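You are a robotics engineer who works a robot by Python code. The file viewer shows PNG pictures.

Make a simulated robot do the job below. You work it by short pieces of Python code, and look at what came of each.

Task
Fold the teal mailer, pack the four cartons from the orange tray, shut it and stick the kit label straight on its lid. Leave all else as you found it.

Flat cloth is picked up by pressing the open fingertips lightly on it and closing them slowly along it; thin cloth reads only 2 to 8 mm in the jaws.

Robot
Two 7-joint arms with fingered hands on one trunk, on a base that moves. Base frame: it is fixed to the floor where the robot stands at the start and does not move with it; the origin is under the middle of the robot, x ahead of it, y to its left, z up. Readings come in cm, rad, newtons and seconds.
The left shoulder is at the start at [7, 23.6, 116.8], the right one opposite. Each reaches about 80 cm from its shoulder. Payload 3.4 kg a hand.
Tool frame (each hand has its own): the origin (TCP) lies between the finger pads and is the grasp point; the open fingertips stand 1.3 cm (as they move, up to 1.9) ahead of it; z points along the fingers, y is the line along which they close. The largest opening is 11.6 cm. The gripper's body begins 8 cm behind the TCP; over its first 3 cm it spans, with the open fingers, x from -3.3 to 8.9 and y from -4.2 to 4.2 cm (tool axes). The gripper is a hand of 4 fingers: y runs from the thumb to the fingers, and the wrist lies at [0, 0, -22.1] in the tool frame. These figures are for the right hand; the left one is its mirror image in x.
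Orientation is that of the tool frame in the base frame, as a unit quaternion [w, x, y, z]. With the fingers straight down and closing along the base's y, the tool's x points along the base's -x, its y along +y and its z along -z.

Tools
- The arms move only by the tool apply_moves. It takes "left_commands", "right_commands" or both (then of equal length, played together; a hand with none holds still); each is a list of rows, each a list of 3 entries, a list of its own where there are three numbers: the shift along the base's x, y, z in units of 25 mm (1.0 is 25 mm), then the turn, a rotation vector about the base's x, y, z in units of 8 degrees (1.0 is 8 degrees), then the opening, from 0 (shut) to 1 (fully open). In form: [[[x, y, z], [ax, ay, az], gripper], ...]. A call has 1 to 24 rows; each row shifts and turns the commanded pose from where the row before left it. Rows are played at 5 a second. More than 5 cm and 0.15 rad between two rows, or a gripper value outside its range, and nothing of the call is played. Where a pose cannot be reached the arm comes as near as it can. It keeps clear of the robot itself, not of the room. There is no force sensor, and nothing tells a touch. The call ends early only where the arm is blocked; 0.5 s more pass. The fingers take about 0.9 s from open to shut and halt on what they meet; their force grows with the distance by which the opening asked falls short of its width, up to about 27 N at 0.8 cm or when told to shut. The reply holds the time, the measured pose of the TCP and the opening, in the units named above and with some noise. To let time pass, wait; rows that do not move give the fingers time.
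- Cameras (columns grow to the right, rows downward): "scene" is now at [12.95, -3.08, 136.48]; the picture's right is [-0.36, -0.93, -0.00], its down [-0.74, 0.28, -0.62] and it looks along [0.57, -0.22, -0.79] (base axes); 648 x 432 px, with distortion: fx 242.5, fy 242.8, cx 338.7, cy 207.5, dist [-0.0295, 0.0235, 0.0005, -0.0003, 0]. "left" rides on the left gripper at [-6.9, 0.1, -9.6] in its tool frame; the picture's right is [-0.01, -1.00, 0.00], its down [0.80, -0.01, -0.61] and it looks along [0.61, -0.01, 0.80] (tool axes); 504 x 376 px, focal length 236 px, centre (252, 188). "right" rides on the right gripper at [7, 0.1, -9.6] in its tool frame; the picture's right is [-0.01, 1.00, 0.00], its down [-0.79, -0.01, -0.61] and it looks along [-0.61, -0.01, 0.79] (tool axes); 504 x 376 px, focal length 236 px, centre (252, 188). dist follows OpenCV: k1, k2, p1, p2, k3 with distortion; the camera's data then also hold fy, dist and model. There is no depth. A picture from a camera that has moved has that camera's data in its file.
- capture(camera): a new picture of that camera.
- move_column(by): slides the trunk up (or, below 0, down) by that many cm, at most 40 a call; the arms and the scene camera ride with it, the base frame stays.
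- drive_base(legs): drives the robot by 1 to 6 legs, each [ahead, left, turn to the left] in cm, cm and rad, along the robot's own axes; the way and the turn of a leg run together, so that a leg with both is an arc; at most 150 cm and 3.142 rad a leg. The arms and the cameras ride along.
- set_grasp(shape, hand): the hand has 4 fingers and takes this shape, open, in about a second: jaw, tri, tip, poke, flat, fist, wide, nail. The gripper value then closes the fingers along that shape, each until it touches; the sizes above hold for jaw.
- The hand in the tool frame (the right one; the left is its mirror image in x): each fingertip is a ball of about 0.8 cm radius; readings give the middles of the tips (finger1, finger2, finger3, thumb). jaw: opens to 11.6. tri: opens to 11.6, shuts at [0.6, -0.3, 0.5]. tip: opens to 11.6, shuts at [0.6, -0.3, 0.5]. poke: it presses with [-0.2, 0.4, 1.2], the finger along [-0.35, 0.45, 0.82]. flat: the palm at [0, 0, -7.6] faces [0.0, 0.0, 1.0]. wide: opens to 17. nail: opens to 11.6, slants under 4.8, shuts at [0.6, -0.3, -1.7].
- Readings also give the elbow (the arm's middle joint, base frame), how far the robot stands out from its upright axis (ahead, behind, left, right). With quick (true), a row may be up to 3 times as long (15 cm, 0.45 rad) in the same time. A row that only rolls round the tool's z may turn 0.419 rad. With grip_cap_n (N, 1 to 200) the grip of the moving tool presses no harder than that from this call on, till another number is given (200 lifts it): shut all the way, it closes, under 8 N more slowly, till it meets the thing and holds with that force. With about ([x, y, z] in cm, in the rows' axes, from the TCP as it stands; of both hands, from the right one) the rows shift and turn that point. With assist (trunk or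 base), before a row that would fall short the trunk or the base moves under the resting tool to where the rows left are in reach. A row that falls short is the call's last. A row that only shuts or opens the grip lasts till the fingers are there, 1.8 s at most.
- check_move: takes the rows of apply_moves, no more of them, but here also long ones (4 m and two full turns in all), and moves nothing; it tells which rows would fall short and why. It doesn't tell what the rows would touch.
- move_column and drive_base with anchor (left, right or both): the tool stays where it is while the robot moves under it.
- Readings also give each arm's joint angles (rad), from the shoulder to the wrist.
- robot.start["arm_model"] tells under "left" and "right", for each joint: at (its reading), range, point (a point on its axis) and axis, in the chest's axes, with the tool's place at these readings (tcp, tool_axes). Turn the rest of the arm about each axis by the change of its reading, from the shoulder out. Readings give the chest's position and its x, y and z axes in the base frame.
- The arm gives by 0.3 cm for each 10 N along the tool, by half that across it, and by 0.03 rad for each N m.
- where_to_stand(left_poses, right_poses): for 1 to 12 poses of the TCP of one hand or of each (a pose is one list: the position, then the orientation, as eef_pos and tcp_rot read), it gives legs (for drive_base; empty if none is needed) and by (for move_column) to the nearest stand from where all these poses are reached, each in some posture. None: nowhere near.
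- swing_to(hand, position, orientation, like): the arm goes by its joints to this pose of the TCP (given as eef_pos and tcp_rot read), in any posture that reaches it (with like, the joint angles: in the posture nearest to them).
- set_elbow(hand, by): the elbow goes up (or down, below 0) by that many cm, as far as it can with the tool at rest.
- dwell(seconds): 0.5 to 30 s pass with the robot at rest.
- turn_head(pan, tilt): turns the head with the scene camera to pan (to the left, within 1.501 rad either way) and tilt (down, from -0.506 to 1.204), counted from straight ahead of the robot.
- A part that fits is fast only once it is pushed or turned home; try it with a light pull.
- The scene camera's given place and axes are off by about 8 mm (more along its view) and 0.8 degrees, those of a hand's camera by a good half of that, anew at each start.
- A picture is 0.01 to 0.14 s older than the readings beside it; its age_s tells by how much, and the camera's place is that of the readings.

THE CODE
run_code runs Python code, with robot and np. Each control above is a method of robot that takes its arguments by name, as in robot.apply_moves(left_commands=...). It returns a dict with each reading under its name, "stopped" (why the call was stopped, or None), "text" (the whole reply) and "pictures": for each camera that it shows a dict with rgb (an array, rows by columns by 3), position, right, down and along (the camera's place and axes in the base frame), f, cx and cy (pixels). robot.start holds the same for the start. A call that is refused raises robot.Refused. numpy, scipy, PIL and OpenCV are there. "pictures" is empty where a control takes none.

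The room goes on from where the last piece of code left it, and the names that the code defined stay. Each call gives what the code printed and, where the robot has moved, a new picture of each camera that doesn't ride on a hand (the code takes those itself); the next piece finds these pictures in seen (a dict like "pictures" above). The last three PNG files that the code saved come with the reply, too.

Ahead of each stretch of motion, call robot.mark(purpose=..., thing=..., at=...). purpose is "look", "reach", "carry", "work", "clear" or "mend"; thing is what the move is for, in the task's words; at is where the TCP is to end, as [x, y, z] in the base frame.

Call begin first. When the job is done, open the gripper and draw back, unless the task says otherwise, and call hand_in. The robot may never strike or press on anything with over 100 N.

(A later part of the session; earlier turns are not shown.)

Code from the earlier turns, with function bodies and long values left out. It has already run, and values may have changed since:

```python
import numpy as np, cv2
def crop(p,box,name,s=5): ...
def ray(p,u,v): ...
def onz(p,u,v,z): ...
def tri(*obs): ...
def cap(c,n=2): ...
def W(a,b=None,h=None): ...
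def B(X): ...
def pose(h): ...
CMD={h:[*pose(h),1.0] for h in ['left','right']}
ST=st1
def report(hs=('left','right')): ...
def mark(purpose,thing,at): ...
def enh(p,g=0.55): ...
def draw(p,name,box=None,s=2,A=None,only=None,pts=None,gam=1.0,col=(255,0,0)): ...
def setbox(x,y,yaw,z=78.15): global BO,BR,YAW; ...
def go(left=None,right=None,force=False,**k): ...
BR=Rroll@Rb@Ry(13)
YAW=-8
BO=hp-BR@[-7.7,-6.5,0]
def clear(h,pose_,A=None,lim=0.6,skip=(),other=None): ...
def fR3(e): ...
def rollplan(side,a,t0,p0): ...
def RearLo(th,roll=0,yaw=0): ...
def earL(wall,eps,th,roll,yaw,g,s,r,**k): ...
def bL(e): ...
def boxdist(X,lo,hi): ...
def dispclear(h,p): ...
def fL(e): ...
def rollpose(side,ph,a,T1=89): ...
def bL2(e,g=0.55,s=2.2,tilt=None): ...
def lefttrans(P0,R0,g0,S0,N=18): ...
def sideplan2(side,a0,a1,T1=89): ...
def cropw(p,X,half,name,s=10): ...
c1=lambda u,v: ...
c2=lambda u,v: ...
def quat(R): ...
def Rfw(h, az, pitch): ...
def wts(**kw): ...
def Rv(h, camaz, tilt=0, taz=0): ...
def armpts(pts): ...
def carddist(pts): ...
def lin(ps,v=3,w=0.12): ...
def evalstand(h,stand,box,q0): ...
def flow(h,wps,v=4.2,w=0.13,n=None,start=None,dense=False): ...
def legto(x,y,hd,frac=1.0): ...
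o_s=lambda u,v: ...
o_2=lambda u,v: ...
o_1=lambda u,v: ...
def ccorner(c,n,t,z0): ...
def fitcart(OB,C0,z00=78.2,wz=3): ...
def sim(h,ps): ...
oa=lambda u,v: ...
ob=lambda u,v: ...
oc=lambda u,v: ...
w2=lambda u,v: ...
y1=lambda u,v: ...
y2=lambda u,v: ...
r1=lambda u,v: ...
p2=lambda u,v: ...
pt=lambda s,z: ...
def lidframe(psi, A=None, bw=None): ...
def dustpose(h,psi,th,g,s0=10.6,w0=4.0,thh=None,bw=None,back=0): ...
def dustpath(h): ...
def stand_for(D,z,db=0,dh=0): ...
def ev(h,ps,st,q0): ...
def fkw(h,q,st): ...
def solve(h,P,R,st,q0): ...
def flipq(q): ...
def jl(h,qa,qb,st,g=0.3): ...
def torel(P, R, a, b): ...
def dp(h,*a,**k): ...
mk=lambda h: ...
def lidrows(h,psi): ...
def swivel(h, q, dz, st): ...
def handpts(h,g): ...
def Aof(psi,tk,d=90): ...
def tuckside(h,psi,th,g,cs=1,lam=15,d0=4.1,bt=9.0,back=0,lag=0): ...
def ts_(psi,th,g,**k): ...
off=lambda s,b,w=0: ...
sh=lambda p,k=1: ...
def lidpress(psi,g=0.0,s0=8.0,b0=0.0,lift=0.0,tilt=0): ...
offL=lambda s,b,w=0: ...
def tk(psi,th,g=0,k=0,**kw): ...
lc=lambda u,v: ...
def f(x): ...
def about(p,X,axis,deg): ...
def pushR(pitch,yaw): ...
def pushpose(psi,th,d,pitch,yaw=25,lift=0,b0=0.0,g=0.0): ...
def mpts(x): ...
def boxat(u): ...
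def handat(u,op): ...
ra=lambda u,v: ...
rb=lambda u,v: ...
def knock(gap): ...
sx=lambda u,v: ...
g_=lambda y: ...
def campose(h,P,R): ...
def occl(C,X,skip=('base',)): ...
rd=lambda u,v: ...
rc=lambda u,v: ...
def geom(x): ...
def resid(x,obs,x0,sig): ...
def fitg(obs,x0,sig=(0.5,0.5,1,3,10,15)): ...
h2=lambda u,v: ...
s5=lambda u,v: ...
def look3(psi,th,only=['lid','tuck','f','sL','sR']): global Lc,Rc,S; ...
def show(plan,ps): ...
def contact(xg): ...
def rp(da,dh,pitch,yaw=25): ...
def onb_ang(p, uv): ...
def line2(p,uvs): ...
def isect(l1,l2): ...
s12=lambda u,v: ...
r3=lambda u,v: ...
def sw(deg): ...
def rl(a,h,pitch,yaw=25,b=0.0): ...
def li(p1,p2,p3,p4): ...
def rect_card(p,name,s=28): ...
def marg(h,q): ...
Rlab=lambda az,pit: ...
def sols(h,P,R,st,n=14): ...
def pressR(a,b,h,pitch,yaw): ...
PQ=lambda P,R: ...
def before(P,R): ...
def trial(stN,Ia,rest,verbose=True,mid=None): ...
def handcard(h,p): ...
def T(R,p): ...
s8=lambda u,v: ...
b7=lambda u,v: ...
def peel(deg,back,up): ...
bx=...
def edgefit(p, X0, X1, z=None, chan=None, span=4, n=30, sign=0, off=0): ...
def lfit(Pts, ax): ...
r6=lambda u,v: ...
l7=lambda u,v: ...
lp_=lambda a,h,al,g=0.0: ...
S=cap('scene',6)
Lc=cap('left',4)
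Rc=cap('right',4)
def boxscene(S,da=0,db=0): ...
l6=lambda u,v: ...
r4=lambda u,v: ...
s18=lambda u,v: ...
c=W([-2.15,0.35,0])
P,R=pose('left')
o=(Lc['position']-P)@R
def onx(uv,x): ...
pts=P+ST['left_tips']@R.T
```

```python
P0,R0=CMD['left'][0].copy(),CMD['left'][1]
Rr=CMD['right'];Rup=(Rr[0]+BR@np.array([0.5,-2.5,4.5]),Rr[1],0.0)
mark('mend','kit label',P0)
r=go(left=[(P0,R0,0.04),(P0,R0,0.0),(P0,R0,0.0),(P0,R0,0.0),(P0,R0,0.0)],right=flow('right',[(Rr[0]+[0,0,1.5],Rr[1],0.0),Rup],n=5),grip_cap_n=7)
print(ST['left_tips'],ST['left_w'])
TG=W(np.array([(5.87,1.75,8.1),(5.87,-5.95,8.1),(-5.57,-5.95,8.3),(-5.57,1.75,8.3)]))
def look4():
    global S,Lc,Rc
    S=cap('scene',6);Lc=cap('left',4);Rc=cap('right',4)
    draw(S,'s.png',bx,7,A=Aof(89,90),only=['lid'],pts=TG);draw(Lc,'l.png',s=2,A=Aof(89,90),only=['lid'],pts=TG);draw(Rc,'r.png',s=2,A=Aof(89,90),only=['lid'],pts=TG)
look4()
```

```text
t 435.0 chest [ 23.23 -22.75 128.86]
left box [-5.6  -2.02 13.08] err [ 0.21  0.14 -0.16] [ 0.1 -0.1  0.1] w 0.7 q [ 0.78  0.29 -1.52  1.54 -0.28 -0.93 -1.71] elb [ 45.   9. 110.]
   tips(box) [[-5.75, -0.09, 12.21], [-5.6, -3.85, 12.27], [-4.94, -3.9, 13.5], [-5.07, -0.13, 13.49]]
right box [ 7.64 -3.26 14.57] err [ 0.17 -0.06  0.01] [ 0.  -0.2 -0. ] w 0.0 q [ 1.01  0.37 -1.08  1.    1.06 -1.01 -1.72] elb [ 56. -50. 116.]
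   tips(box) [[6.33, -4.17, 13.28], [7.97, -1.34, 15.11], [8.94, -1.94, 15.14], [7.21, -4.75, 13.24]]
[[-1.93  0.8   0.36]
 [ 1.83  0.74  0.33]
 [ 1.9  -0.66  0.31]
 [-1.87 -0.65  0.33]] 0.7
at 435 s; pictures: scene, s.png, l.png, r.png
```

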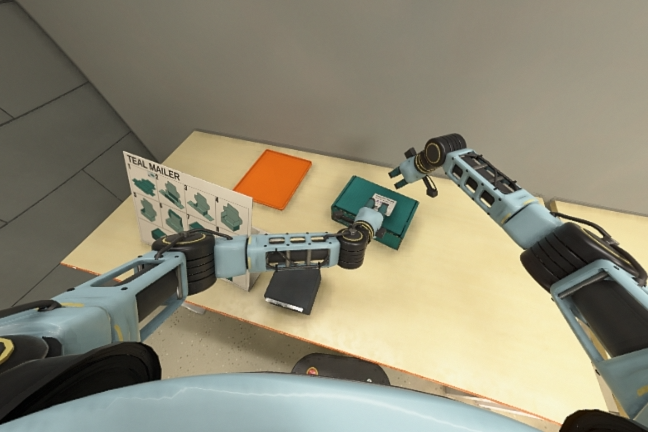

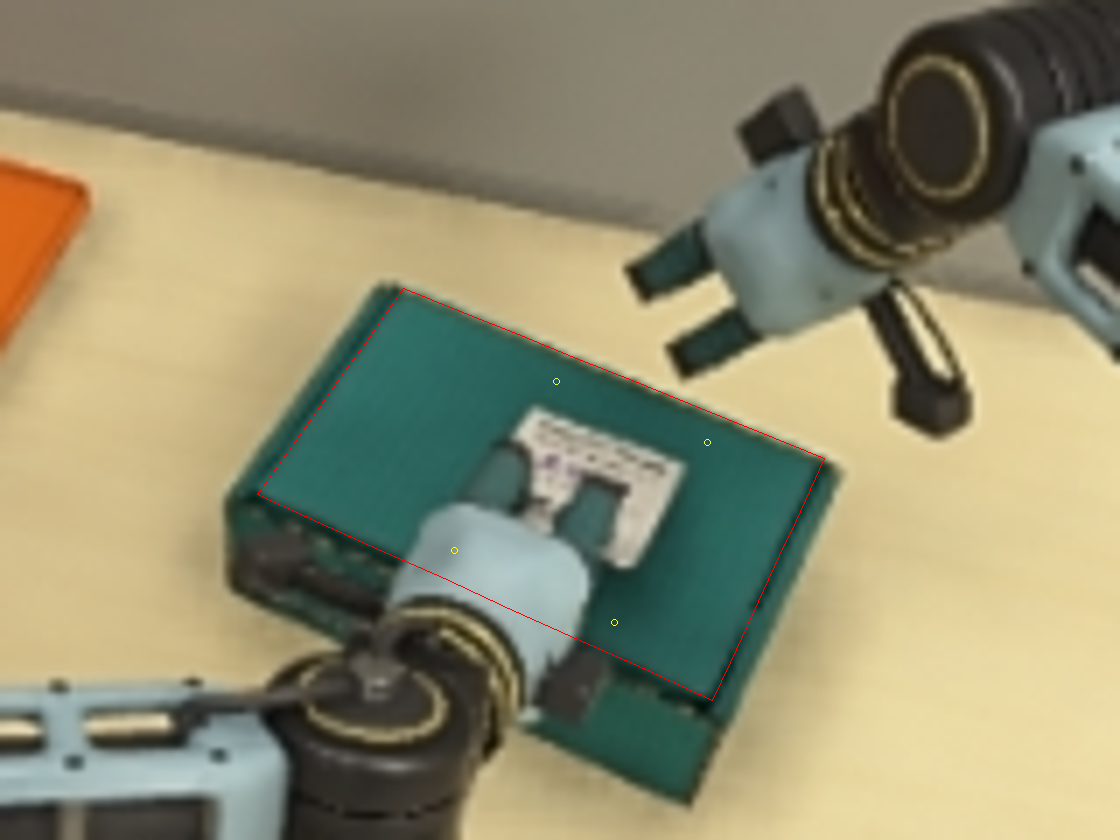

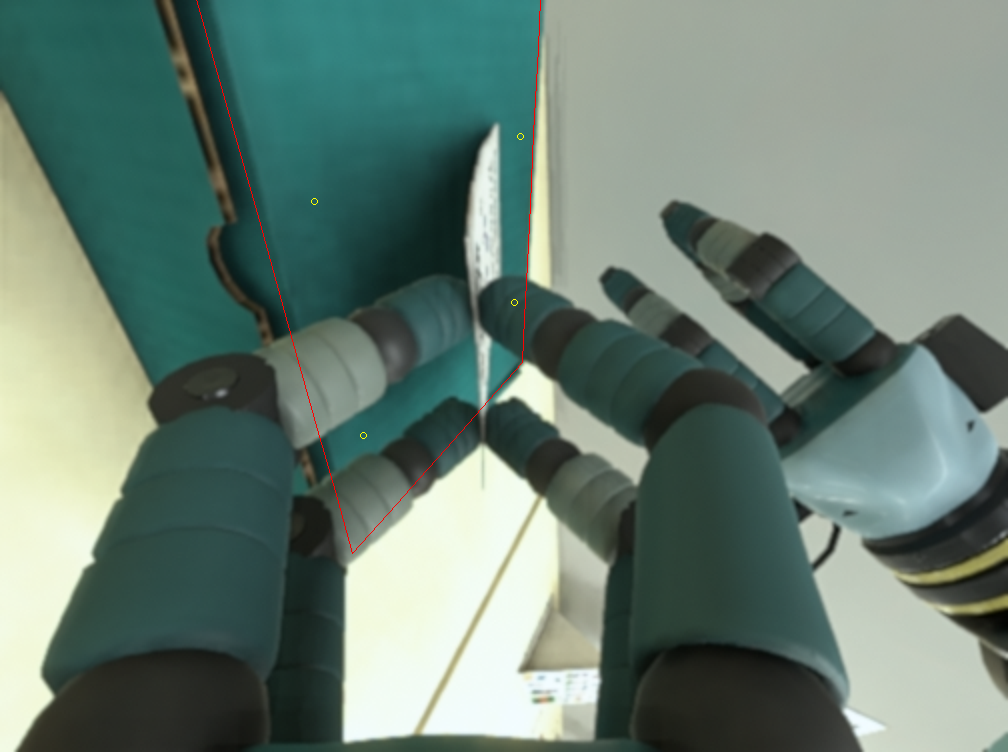

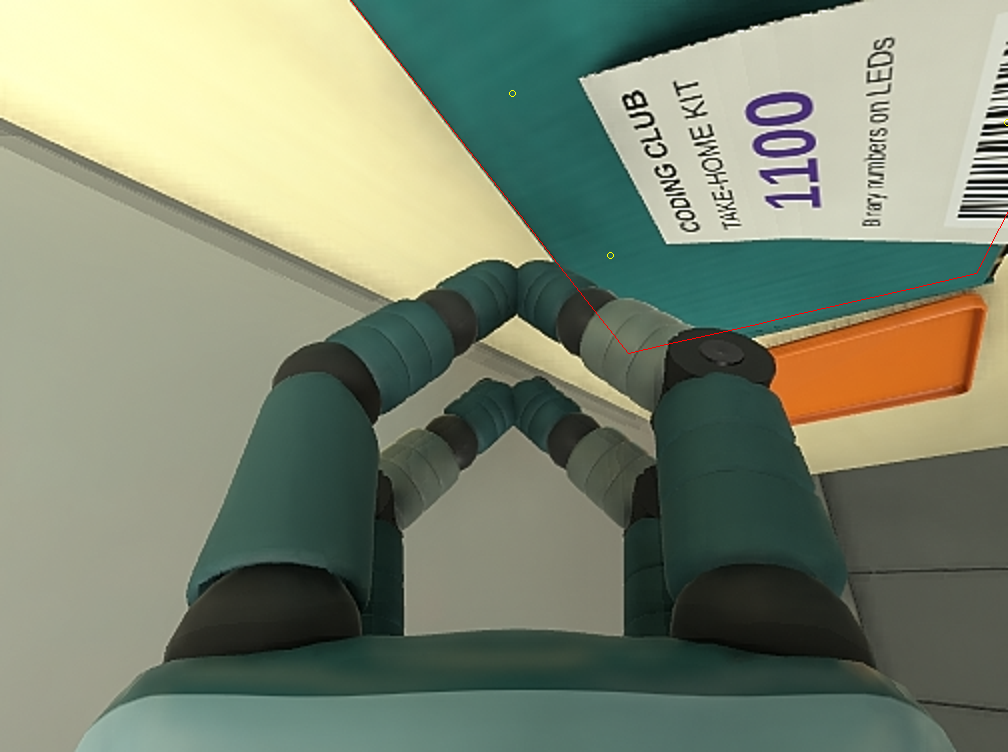

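```python
crop(S,(bx[0]+55,bx[1]+45,bx[0]+115,bx[1]+95),'s.png',18);crop(enh(Lc,0.75),(190,50,290,255),'l.png',6)
z_=BO[2]+8.1
print('right far edge',lfit(edgefit(Rc,onz(Rc,*h2(585,88),z_),onz(Rc,*h2(662,235),z_),span=3),1))
print('right lid back',lfit(edgefit(Rc,onz(Rc,*h2(360,12),BO[2]+7.85),onz(Rc,*h2(540,243),BO[2]+7.85),span=3),1))
P,R=pose('left')
s7=lambda u,v:np.array([u,v])/7-.5+bx[:2]
for nm,o in [('FR',((Rc,*h2(579,78)),(S,*s7(686,463)))),('FL',((Lc,*h2(498,122)),(Rc,*h2(667,243)))),('NR',((Lc,*h2(483,492)),(S,*s7(630,571))))]:
    X,e=tri(*o);print(nm,B(X).round(2),((X-P)@R).round(2),e)
print('FR',B(onz(Rc,*h2(579,78),z_)).round(2),'FL',B(onz(Rc,*h2(667,243),z_)).round(2))
```

```text
right far edge (np.float64(3.95), np.float64(2.91), np.float64(0.005), 30)
right lid back (np.float64(8.04), np.float64(-0.17), np.float64(0.003), 30)
FR [ 4.18 -5.52  8.22] [ 3.88 -0.43 10.78] [array([ 0., -0.]), array([-0., -0.])]
FL [3.89 2.43 8.01] [-4.07 -0.23 10.91] [array([-1.4,  0.9]), array([-0.4,  1.6])]
NR [-5.83 -5.98 12.98] [ 3.94  0.26 -0.29] [array([-2.4,  1.4]), array([ 0.1, -0.6])]
FR [ 4.2  -5.44  8.1 ] FL [3.8  2.14 8.1 ]
at 435 s; pictures: s.png, l.png
```

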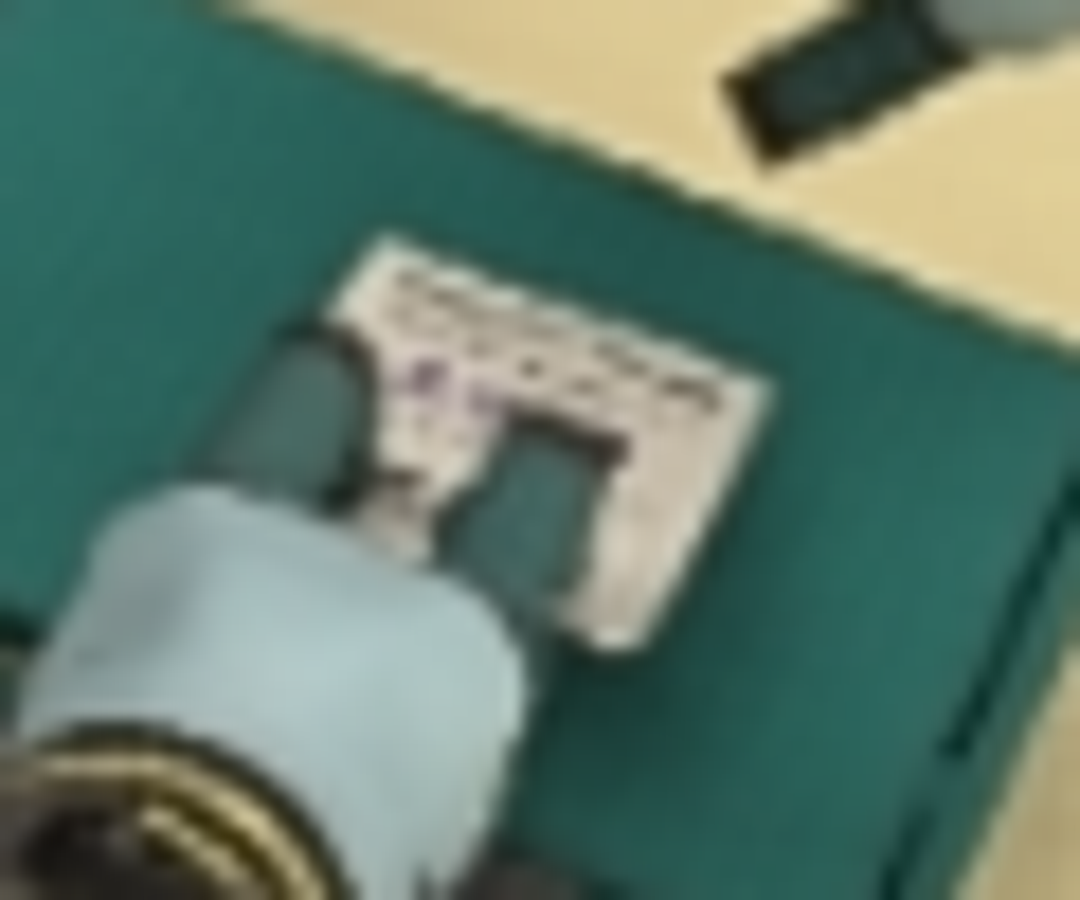

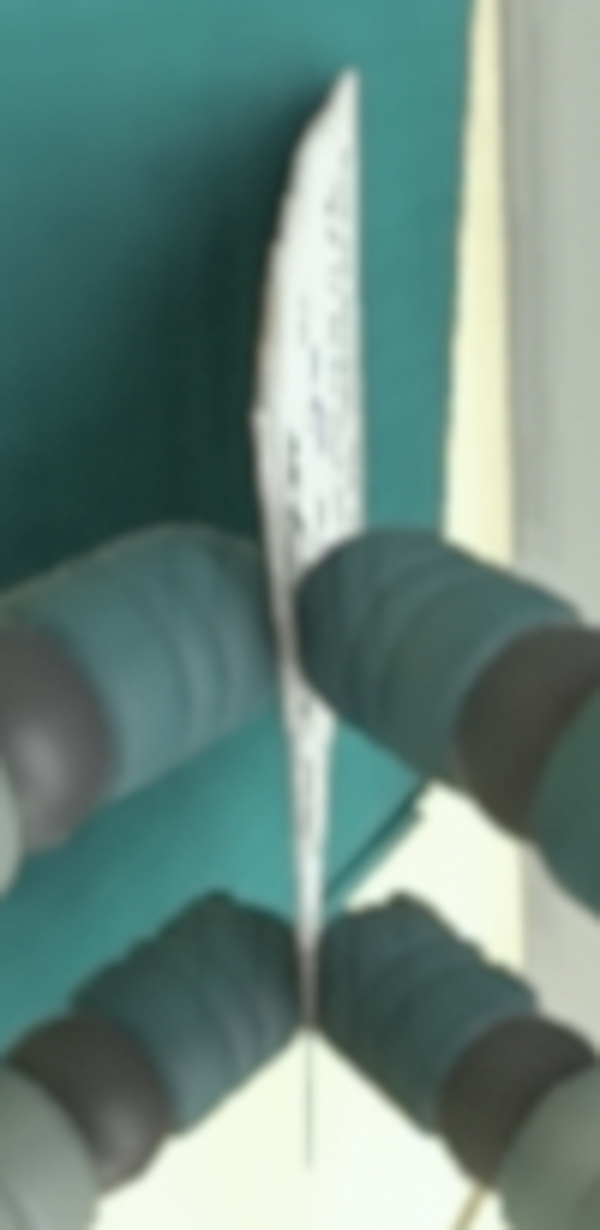

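```python
az0=np.degrees(np.arctan2(CMD['left'][1][1,2],CMD['left'][1][0,2]));az=YAW-0.9;print(az0,az)
b0=B(CMD['left'][0]);print(b0)
wp=[(W(b0[0],b0[1],13.5),Rlab(az0,22),0.0),(W(b0[0]+0.1,b0[1],14.2),Rlab(az0,12),0.0),(W(-3.85,-2.05,14.1),Rlab(az,12),0.0)]
Lp=flow('left',wp,v=0.8,w=0.07)
Rp=flow('right',[pressR(4.5,-8,15.5,62,58)],v=1.5,n=4)
print(len(Lp),[clear('left',l,Aof(89,90),lim=2.0,other=Rp[min(i,3)])[:1] for i,l in enumerate(Lp)])
mark('mend','kit label',Lp[-1][0])
r=go(left=Lp,right=Rp)
print(ST['left_tips'],ST['left_w'])
look4();boxscene(S)
```

```text
-13.95209015207709 -16.90209015207709
[-5.76943568 -2.21329814 13.23468137]
8 [[], [], [], [], [], [], [], [(1.97, 'finc+', 'tuck')]]
t 436.9 chest [ 23.22 -22.78 128.9 ]
left box [-3.71 -2.1  14.07] err [ 0.12 -0.09 -0.03] [ 0.   0.1 -0.1] w 0.7 q [ 0.7   0.27 -1.53  1.38 -0.84 -0.79 -1.32] elb [ 44.   8. 109.]
   tips(box) [[-3.49, -0.18, 13.21], [-3.57, -3.93, 13.27], [-3.3, -4.01, 14.65], [-3.22, -0.24, 14.63]]
right box [ 5.32 -6.84 16.7 ] err [ 0.01 -0.1  -0.06] [-0.2  0.1 -0. ] w 0.0 q [ 0.98  0.57 -1.1   1.31  1.05 -1.07 -1.55] elb [ 55. -55. 116.]
   tips(box) [[3.98, -7.72, 15.42], [5.71, -4.92, 17.22], [6.66, -5.55, 17.26], [4.86, -8.26, 15.46]]
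[[-1.93  0.8   0.36]
 [ 1.83  0.74  0.33]
 [ 1.9  -0.66  0.31]
 [-1.87 -0.65  0.33]] 0.7
{'back': (np.float64(7.98), np.float64(-0.07), np.float64(0.028), 27), 'frontbot': (np.float64(-7.72), np.float64(-0.25), np.float64(0.029), 30), 'left': (np.float64(12.25), np.float64(-0.05), np.float64(0.017), 28), 'right': (np.float64(-12.16), np.float64(-0.11), np.float64(0.011), 27)}
at 437 s; pictures: scene, s.png, l.png, r.png
```

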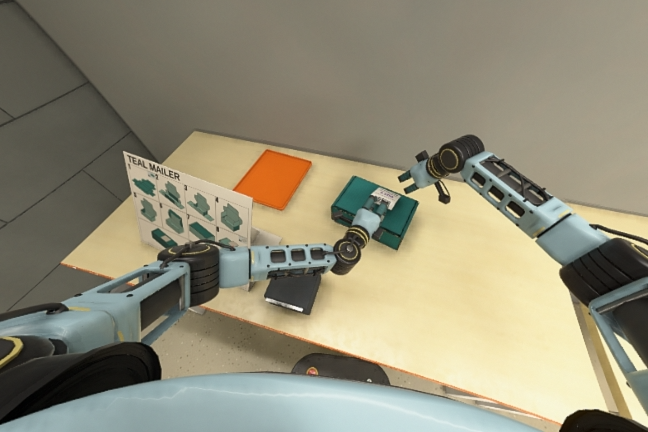

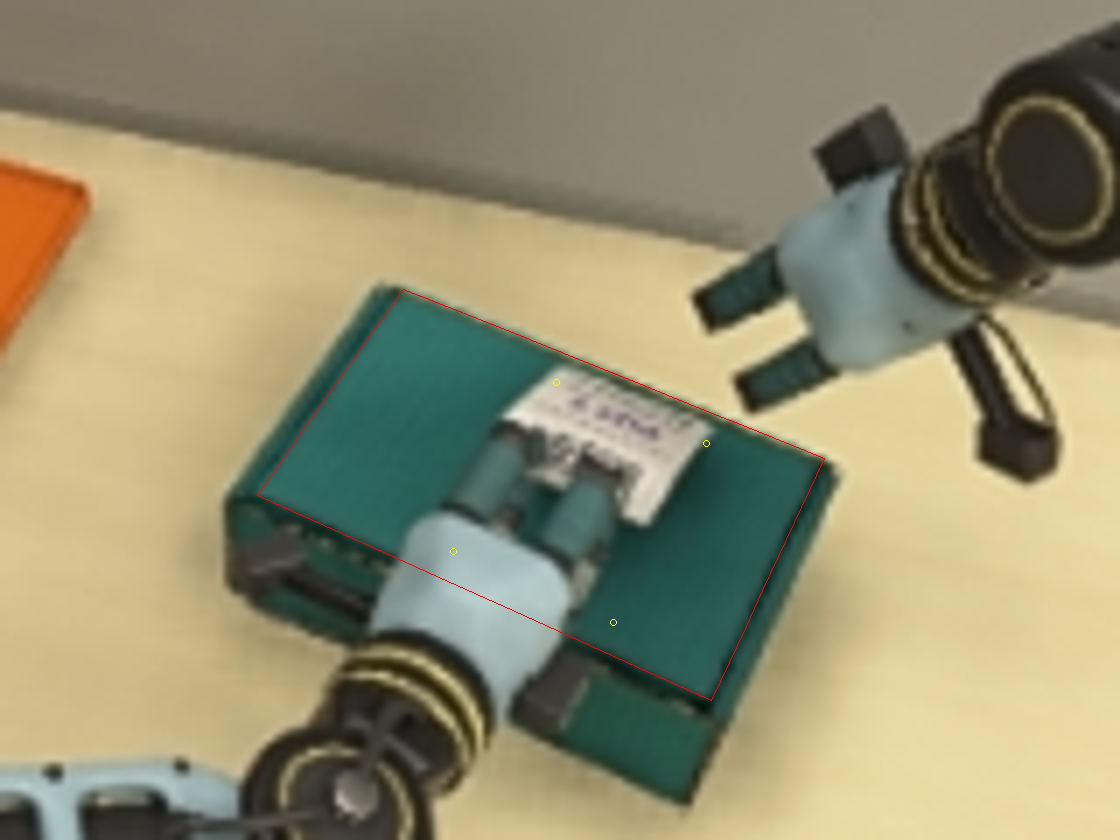

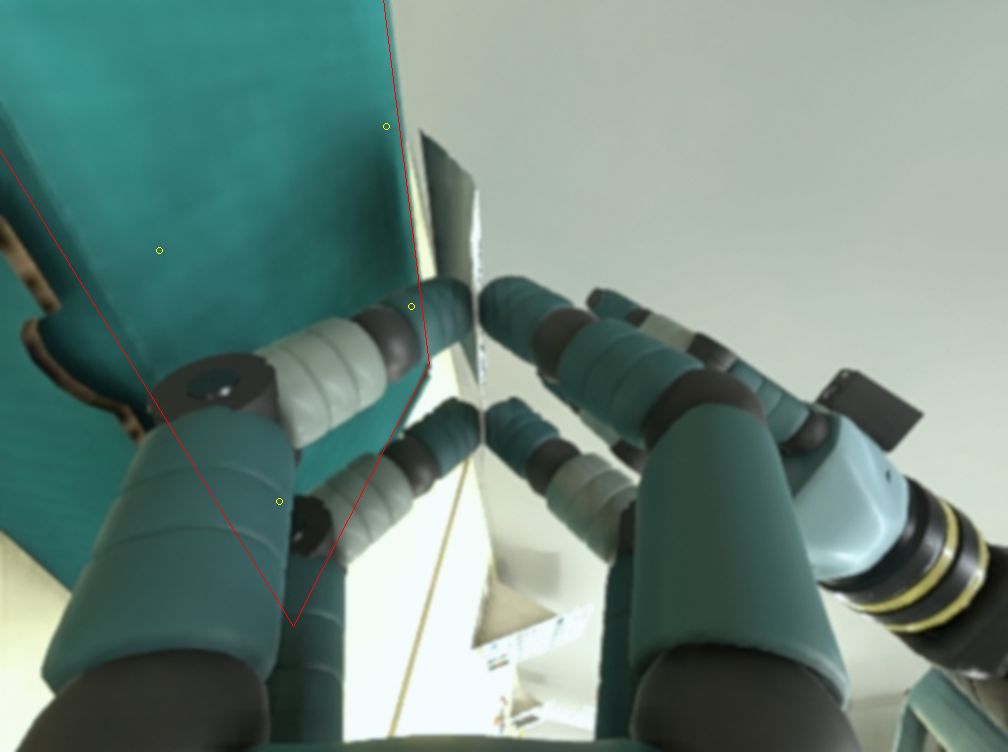

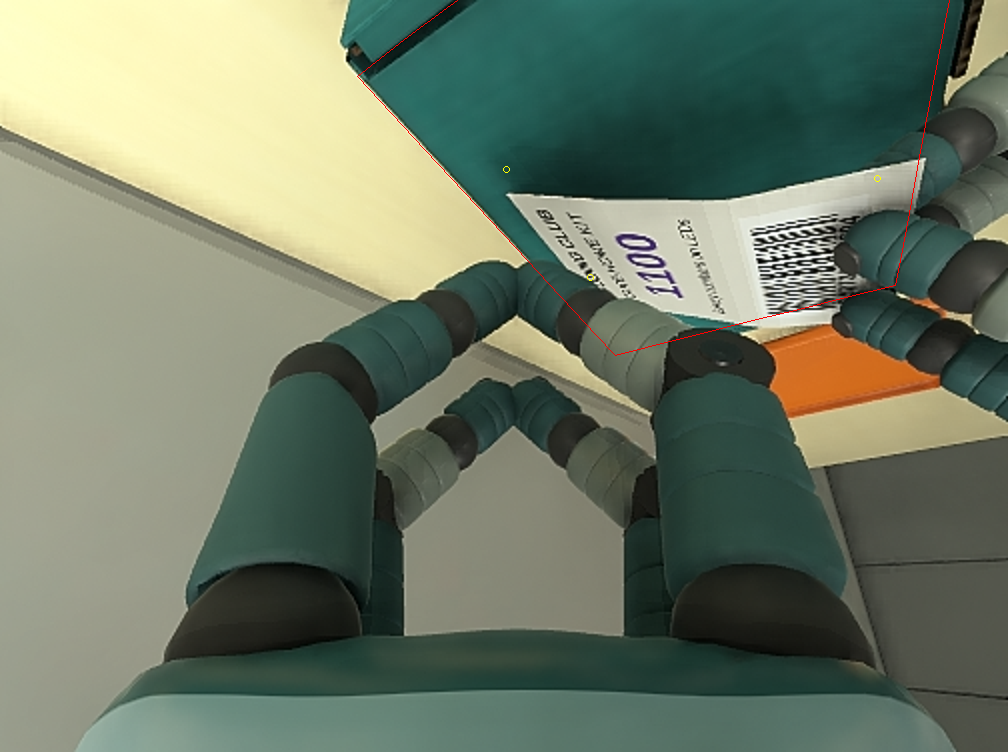

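```python
P,R=pose('left')
for nm,o in [('FR',((Rc,*h2(508,193)),(S,*s7(715,428)))),('NR',((Rc,*h2(926,158)),(S,*s7(647,529)))),('FL',((Lc,*h2(420,127)),(S,*s7(558,365))))]:
    X,e=tri(*o);print(nm,B(X).round(2),((X-P)@R).round(2),e)
z_=BO[2]+9.25
print('right far edge',lfit(edgefit(Rc,onz(Rc,*h2(515,201),z_),onz(Rc,*h2(570,266),z_),span=3),1))
print('right lid back',lfit(edgefit(Rc,W(7.95,-10.5,7.85),W(7.95,-2,7.85),span=4),1))
print('scene far edge',lfit(edgefit(S,onz(S,*s7(570,369),z_),onz(S,*s7(705,424),z_),span=1.2),1))
o=(Rc['position']-P)@R
for uv in [(926,158),(760,195)]:
    r_=ray(Rc,*h2(*uv))@R;x=o-r_*o[1]/r_[1];print(x.round(2),B(P+R@x).round(2))
```

```text
FR [ 5.72 -6.13  9.53] [ 3.85  2.45 10.24] [array([-0. ,  0.1]), array([-0.,  0.])]
NR [-4.41 -5.96 14.07] [ 3.87  0.13 -0.62] [array([ 1. , -1.6]), array([-0.1, -0.2])]
FL [5.76 1.81 9.46] [-4.08  2.54 10.15] [array([-0. ,  0.1]), array([-0., -0.])]
right far edge (np.float64(5.97), np.float64(-0.22), np.float64(0.008), 30)
right lid back (np.float64(7.93), np.float64(-0.1), np.float64(0.005), 30)
scene far edge (np.float64(6.09), np.float64(0.03), np.float64(0.032), 28)
[ 3.95  0.   -0.57] [-4.33 -6.04 14.19]
[3.91 0.   2.45] [-1.38 -6.05 13.55]
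at 437 s; pictures: none, as the robot has not moved
```

```python
lp_=lambda a,h,al,g=0.0:(W(a,-2.05,h),Rlab(az,al),g)
Lp=[lp_(-3.85,13.6,12),lp_(-3.87,13.05,12),lp_(-3.9,12.6,13),lp_(-4.05,12.15,16),lp_(-4.27,11.7,20),lp_(-4.38,11.35,24.5),lp_(-4.33,11.2,28),lp_(-4.27,11.15,30)]
pr=lambda a,b,h:pressR(a,b,h,62,58)
Rp=flow('right',[pr(4.3,-4.0,14.0),pr(4.0,-2.0,11.2)],v=1.5,n=8)
dab=lambda a,b,hb=8.85:[pr(a,b,10.0),pr(a,b,9.25),pr(a,b,hb),pr(a,b,hb),pr(a,b,9.9)]
Rp+=dab(4.0,-2.0)+[pr(4.0,-0.7,10.3)]+dab(4.0,0.55)+[pr(4.0,-2.0,10.5)]+dab(4.0,-4.55)+[pr(4.0,-3.3,10.3)]
print([clear('left',Lp[min(i,7)],Aof(89,90),lim=0.4,other=r_)[:1] for i,r_ in enumerate(Rp)])
mark('mend','kit label',Lp[-1][0])
r=go(left=Lp,right=Rp[:8],rep=False)
Rc=cap('right',4)
z_=BO[2]+8.05
draw(Rc,'r.png',s=2,A=Aof(89,90),only=['lid'],pts=TG);Lc=cap('left',4);draw(Lc,'l.png',s=2,A=Aof(89,90),only=['lid'],pts=TG);report()
```

```text
[[], [], [], [], [], [], [], [], [(1.61, 'finc-', 'other')], [(1.42, 'finc-', 'other')], [(1.28, 'tipc-', 'other')], [(1.28, 'tipc-', 'other')], [(1.58, 'finc-', 'other')], [(1.46, 'finc-', 'other')], [(1.56, 'finc-', 'other')], [(1.37, 'finc-', 'other')], [(1.23, 'tipc-', 'other')], [(1.23, 'tipc-', 'other')], [(1.53, 'finc-', 'other')], [(1.76, 'finc-', 'other')], [(1.41, 'fino-', 'other')], [(1.21, 'fino-', 'other')], [(1.04, 'tipo-', 'other')], [(1.04, 'tipo-', 'other')], [(1.37, 'fino-', 'other')], [(1.7, 'fino-', 'other')]]
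left box [-4.28 -2.02 11.18] err [0.   0.03 0.03] [-0.1 -0.  -0.1] w 0.73 q [ 0.81  0.27 -1.55  1.42 -0.25 -0.8  -1.7 ] elb [ 46.   8. 110.]
   tips(box) [[-4.5, -0.05, 10.36], [-4.39, -3.85, 10.38], [-3.71, -3.93, 11.6], [-3.63, -0.16, 11.58]]
right box [ 4.86 -0.74 12.33] err [ 0.07 -0.01 -0.13] [ 0.  -0.1  0.1] w 0.0 q [ 0.98  0.33 -1.14  1.03  0.99 -0.97 -1.57] elb [ 56. -49. 115.]
   tips(box) [[3.52, -1.61, 11.04], [5.24, 1.18, 12.86], [6.19, 0.55, 12.89], [4.4, -2.15, 11.08]]
at 439 s; pictures: scene, r.png, l.png
```

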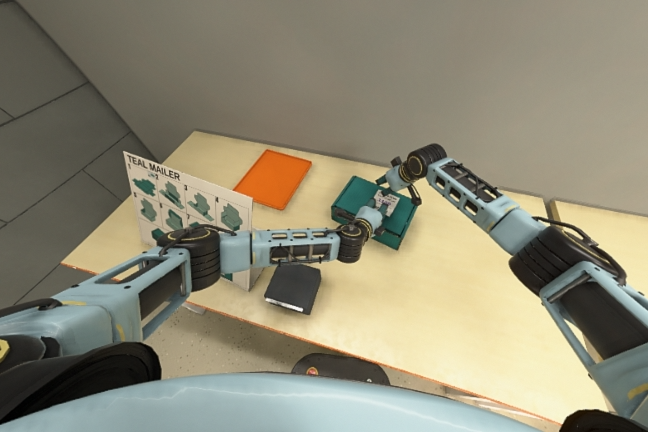

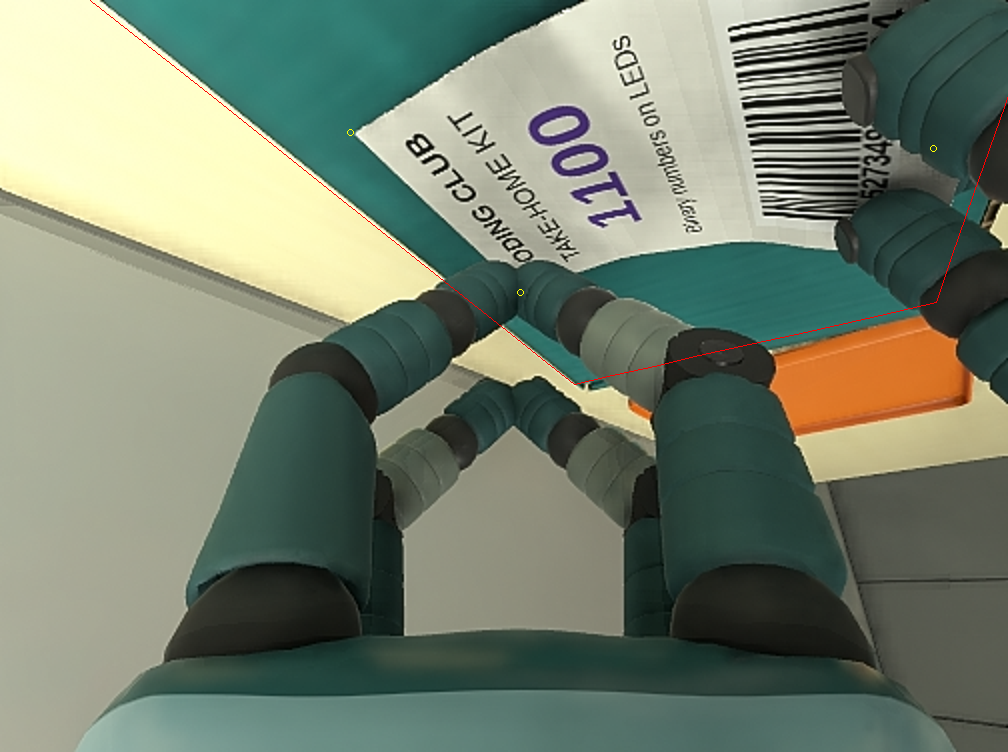

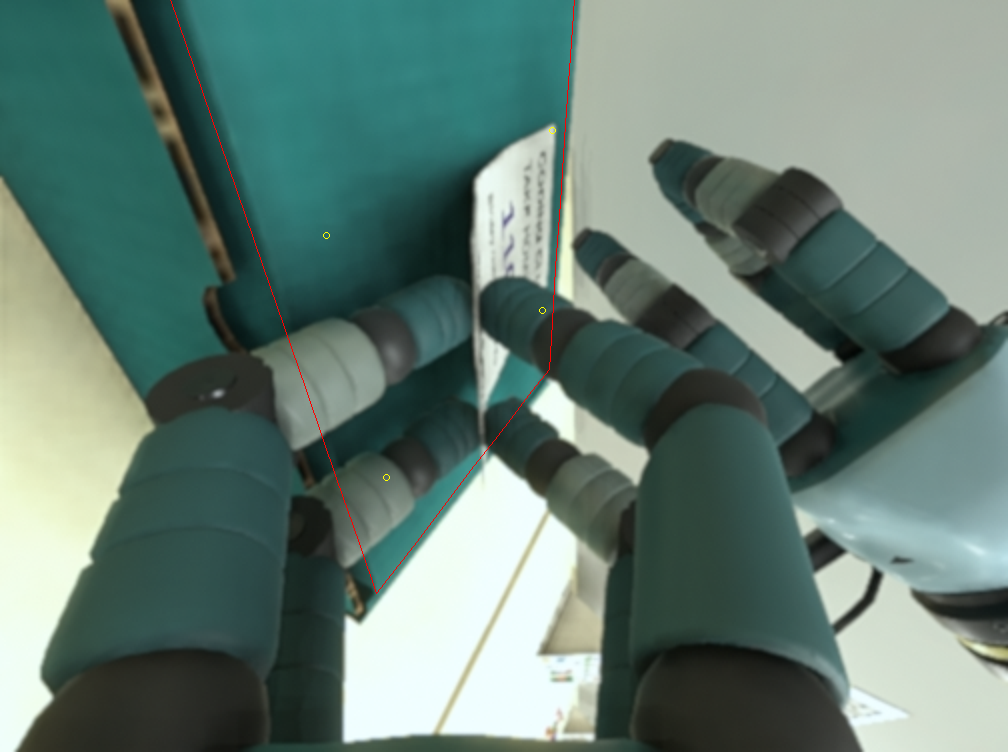

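```python
Rp=[pr(4.0,-0.6,10.7)]+dab(4.0,0.5)+[pr(4.0,-2.0,10.5)]+dab(4.0,-4.6)+[pr(3.8,-3.2,10.3),pr(3.6,-2.1,9.9),pr(3.6,-2.1,9.2),pr(3.6,-2.1,8.8),pr(3.6,-2.1,8.6)]
mark('work','kit label',Rp[-1][0])
r=go(right=Rp)
look4()
```

```text
t 443.1 chest [ 22.92 -22.74 129.1 ]
left box [-4.22 -2.02 11.22] err [0.05 0.01 0.07] [-0.1 -0.  -0. ] w 0.47 q [ 0.81  0.26 -1.55  1.41 -0.25 -0.8  -1.7 ] elb [ 46.   8. 110.]
   tips(box) [[-4.31, -0.15, 10.38], [-4.34, -3.85, 10.41], [-3.66, -3.93, 11.64], [-3.7, -0.1, 11.55]]
right box [ 4.37 -0.87 10.37] err [-0.03 -0.02  0.51] [ 0.1 -0.1 -0. ] w 0.0 q [ 0.95  0.3  -1.13  0.98  0.97 -0.93 -1.6 ] elb [ 56. -48. 114.]
   tips(box) [[3.03, -1.77, 9.11], [4.75, 1.04, 10.9], [5.7, 0.41, 10.93], [3.91, -2.28, 9.11]]
at 443 s; pictures: scene, s.png, l.png, r.png
```

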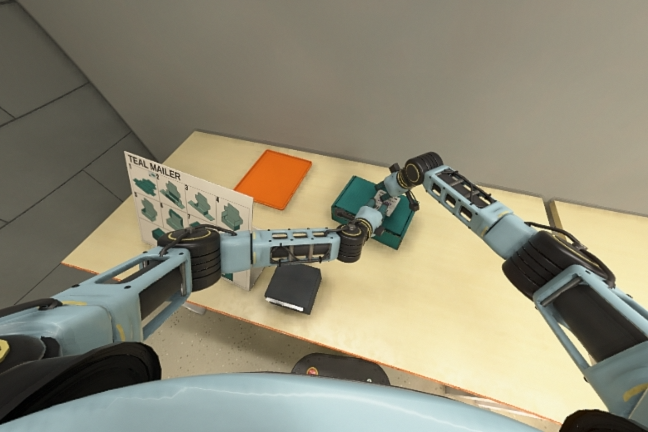

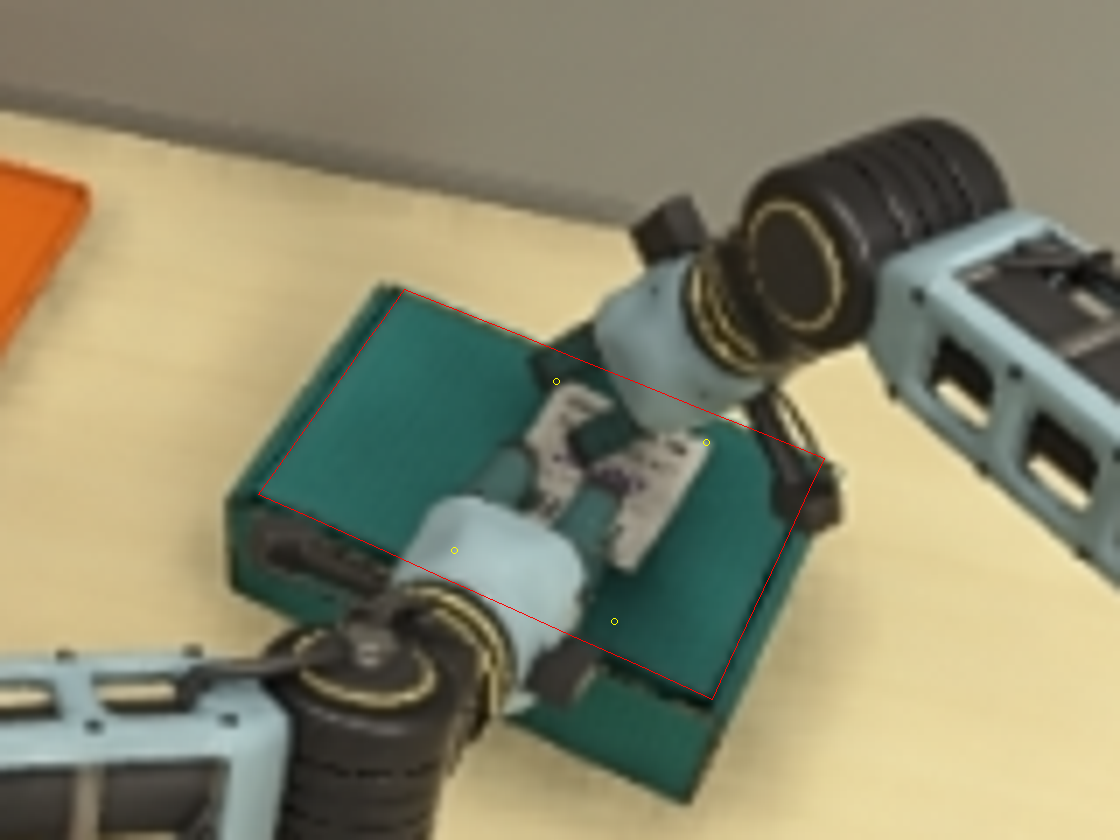

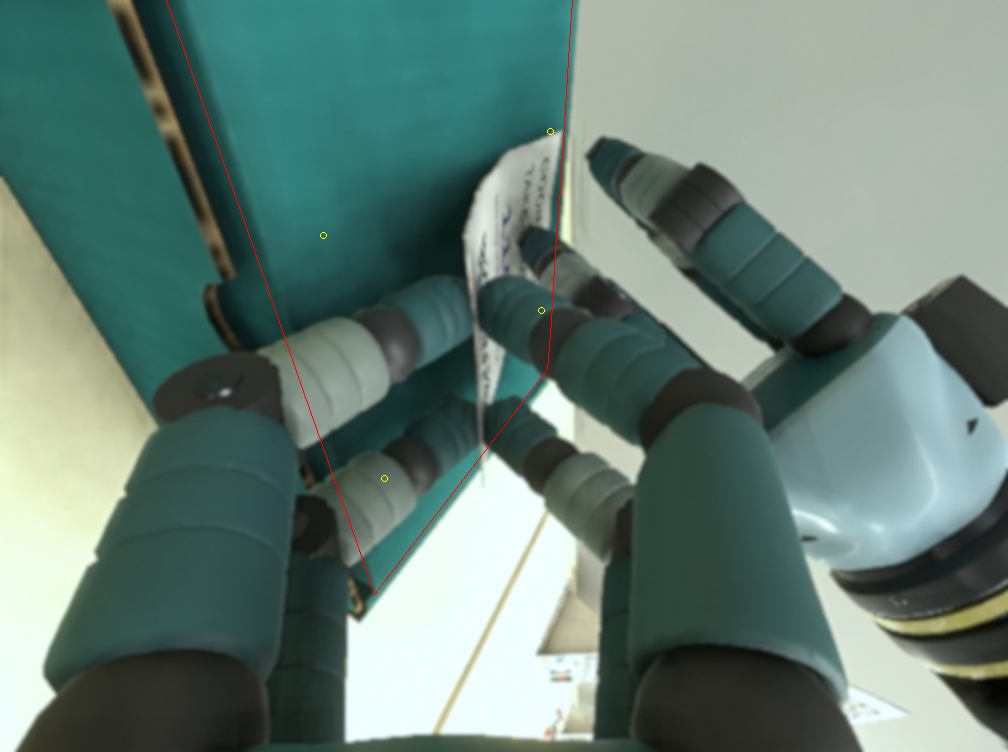

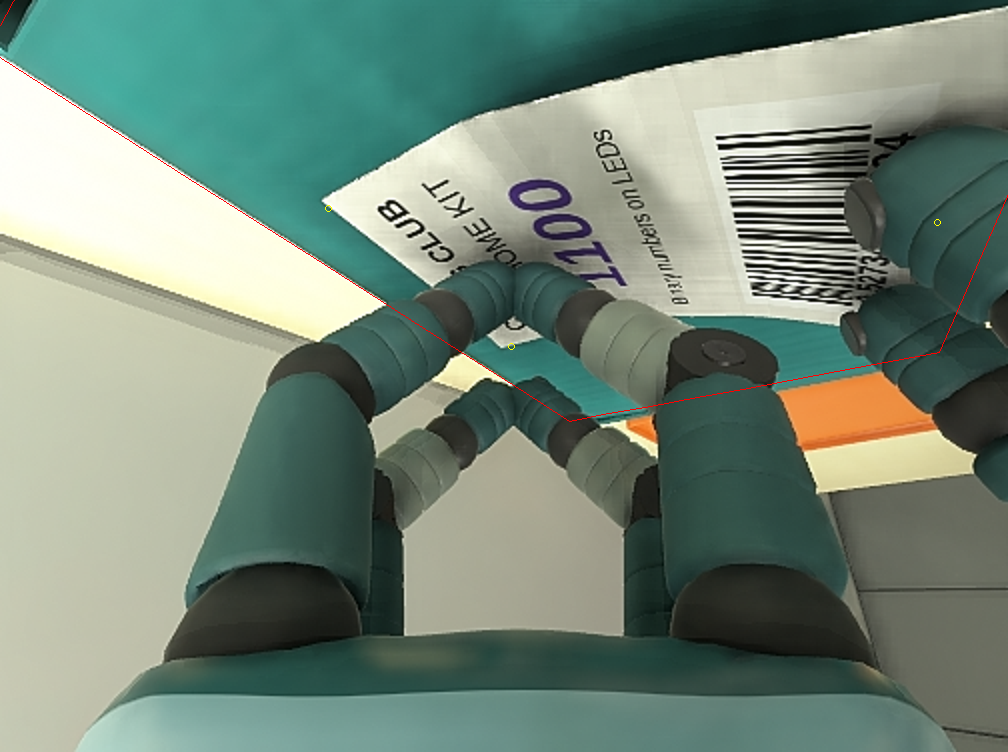

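```python
X,e=tri((Lc,*h2(562,131)),(Rc,*h2(499,348)));print('FL',B(X).round(2),e)
X,e=tri((S,*s7(708,443)),(Rc,*h2(321,202)));print('FR',B(X).round(2),e)
z_=BO[2]+8.05
print('right far edge',lfit(edgefit(Rc,onz(Rc,*h2(330,210),z_),onz(Rc,*h2(420,283),z_),span=3),1))
print('right lid back',lfit(edgefit(Rc,onz(Rc,*h2(20,68),BO[2]+7.85),onz(Rc,*h2(360,290),BO[2]+7.85),span=4),1))
P0,R0=CMD['left'][0].copy(),CMD['left'][1]
yv=R0[:,1]
Lp=[(P0-yv*0.35+R0[:,2]*0.05,R0,0.07),(P0-yv*0.8+R0[:,2]*0.1,R0,0.15),(P0-yv*1.15+R0[:,2]*0.1,R0,0.22),(P0-yv*1.2+R0[:,2]*0.1,R0,0.22)]
print([clear('left',l,Aof(90,90),lim=0.8,other=tuple(CMD['right']))[:2] for l in Lp])
```

```text
FL [6.35 1.65 8.21] [array([-1.6,  0.5]), array([-0.4,  1.8])]
FR [ 6.2  -5.97  7.74] [array([ 0., -0.]), array([ 0., -0.])]
right far edge (np.float64(5.99), np.float64(-1.19), np.float64(0.003), 30)
right lid back (np.float64(7.84), np.float64(-0.15), np.float64(0.004), 30)
[[(0.42, 'tipc-', 'other'), (0.71, 'fino-', 'other')], [(0.02, 'fino-', 'other'), (0.08, 'tipc-', 'other')], [(-0.36, 'fino-', 'other'), (-0.18, 'tipo-', 'other')], [(-0.4, 'fino-', 'other'), (-0.21, 'tipo-', 'other')]]
at 443 s; pictures: none, as the robot has not moved
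```

```python
Rp=[pr(3.7,-2.15,9.5),pr(4.5,-2.4,10.0),pr(5.15,-2.6,9.7),pr(5.2,-2.6,9.1),pr(5.2,-2.6,8.7),pr(5.2,-2.6,8.5)]
Lq=[(P0,R0,0.0)]*5+Lp+[Lp[-1]]
print([clear('left',l,Aof(90,90),lim=0.8,other=Rp[-1])[:2] for l in Lp])
mark('work','kit label',Rp[-1][0])
r=go(left=Lq,right=Rp)
print(ST['left_tips'],ST['left_w'])
look4()
```

```text
[[(1.98, 'tipo-', 'other'), (2.03, 'tipc-', 'other')], [(1.37, 'tipo-', 'other'), (1.51, 'fino-', 'other')], [(0.89, 'tipo-', 'other'), (1.01, 'fino-', 'other')], [(0.86, 'tipo-', 'other'), (0.98, 'fino-', 'other')]]
t 446.4 chest [ 22.8  -22.65 129.11]
left box [-3.53 -1.9  12.21] err [0.09 0.14 0.07] [-0.1  0.  -0. ] w 2.55 q [ 0.83  0.26 -1.54  1.41 -0.21 -0.8  -1.72] elb [ 46.   8. 111.]
   tips(box) [[-4.05, 0.02, 10.21], [-4.19, -3.87, 10.18], [-2.13, -3.82, 13.79], [-2.19, -0.0, 13.68]]
right box [ 6.09 -1.3  10.26] err [0.11 0.02 0.5 ] [-0.  -0.1 -0. ] w 0.0 q [ 0.97  0.27 -1.11  0.87  1.01 -0.92 -1.69] elb [ 56. -47. 114.]
   tips(box) [[4.75, -2.2, 9.0], [6.47, 0.62, 10.79], [7.42, -0.01, 10.82], [5.63, -2.71, 9.01]]
[[-1.92  2.    0.52]
 [ 1.97  2.07  0.47]
 [ 1.89 -2.09  0.45]
 [-1.92 -1.94  0.4 ]] 2.55
at 446 s; pictures: scene, s.png, l.png, r.png
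```

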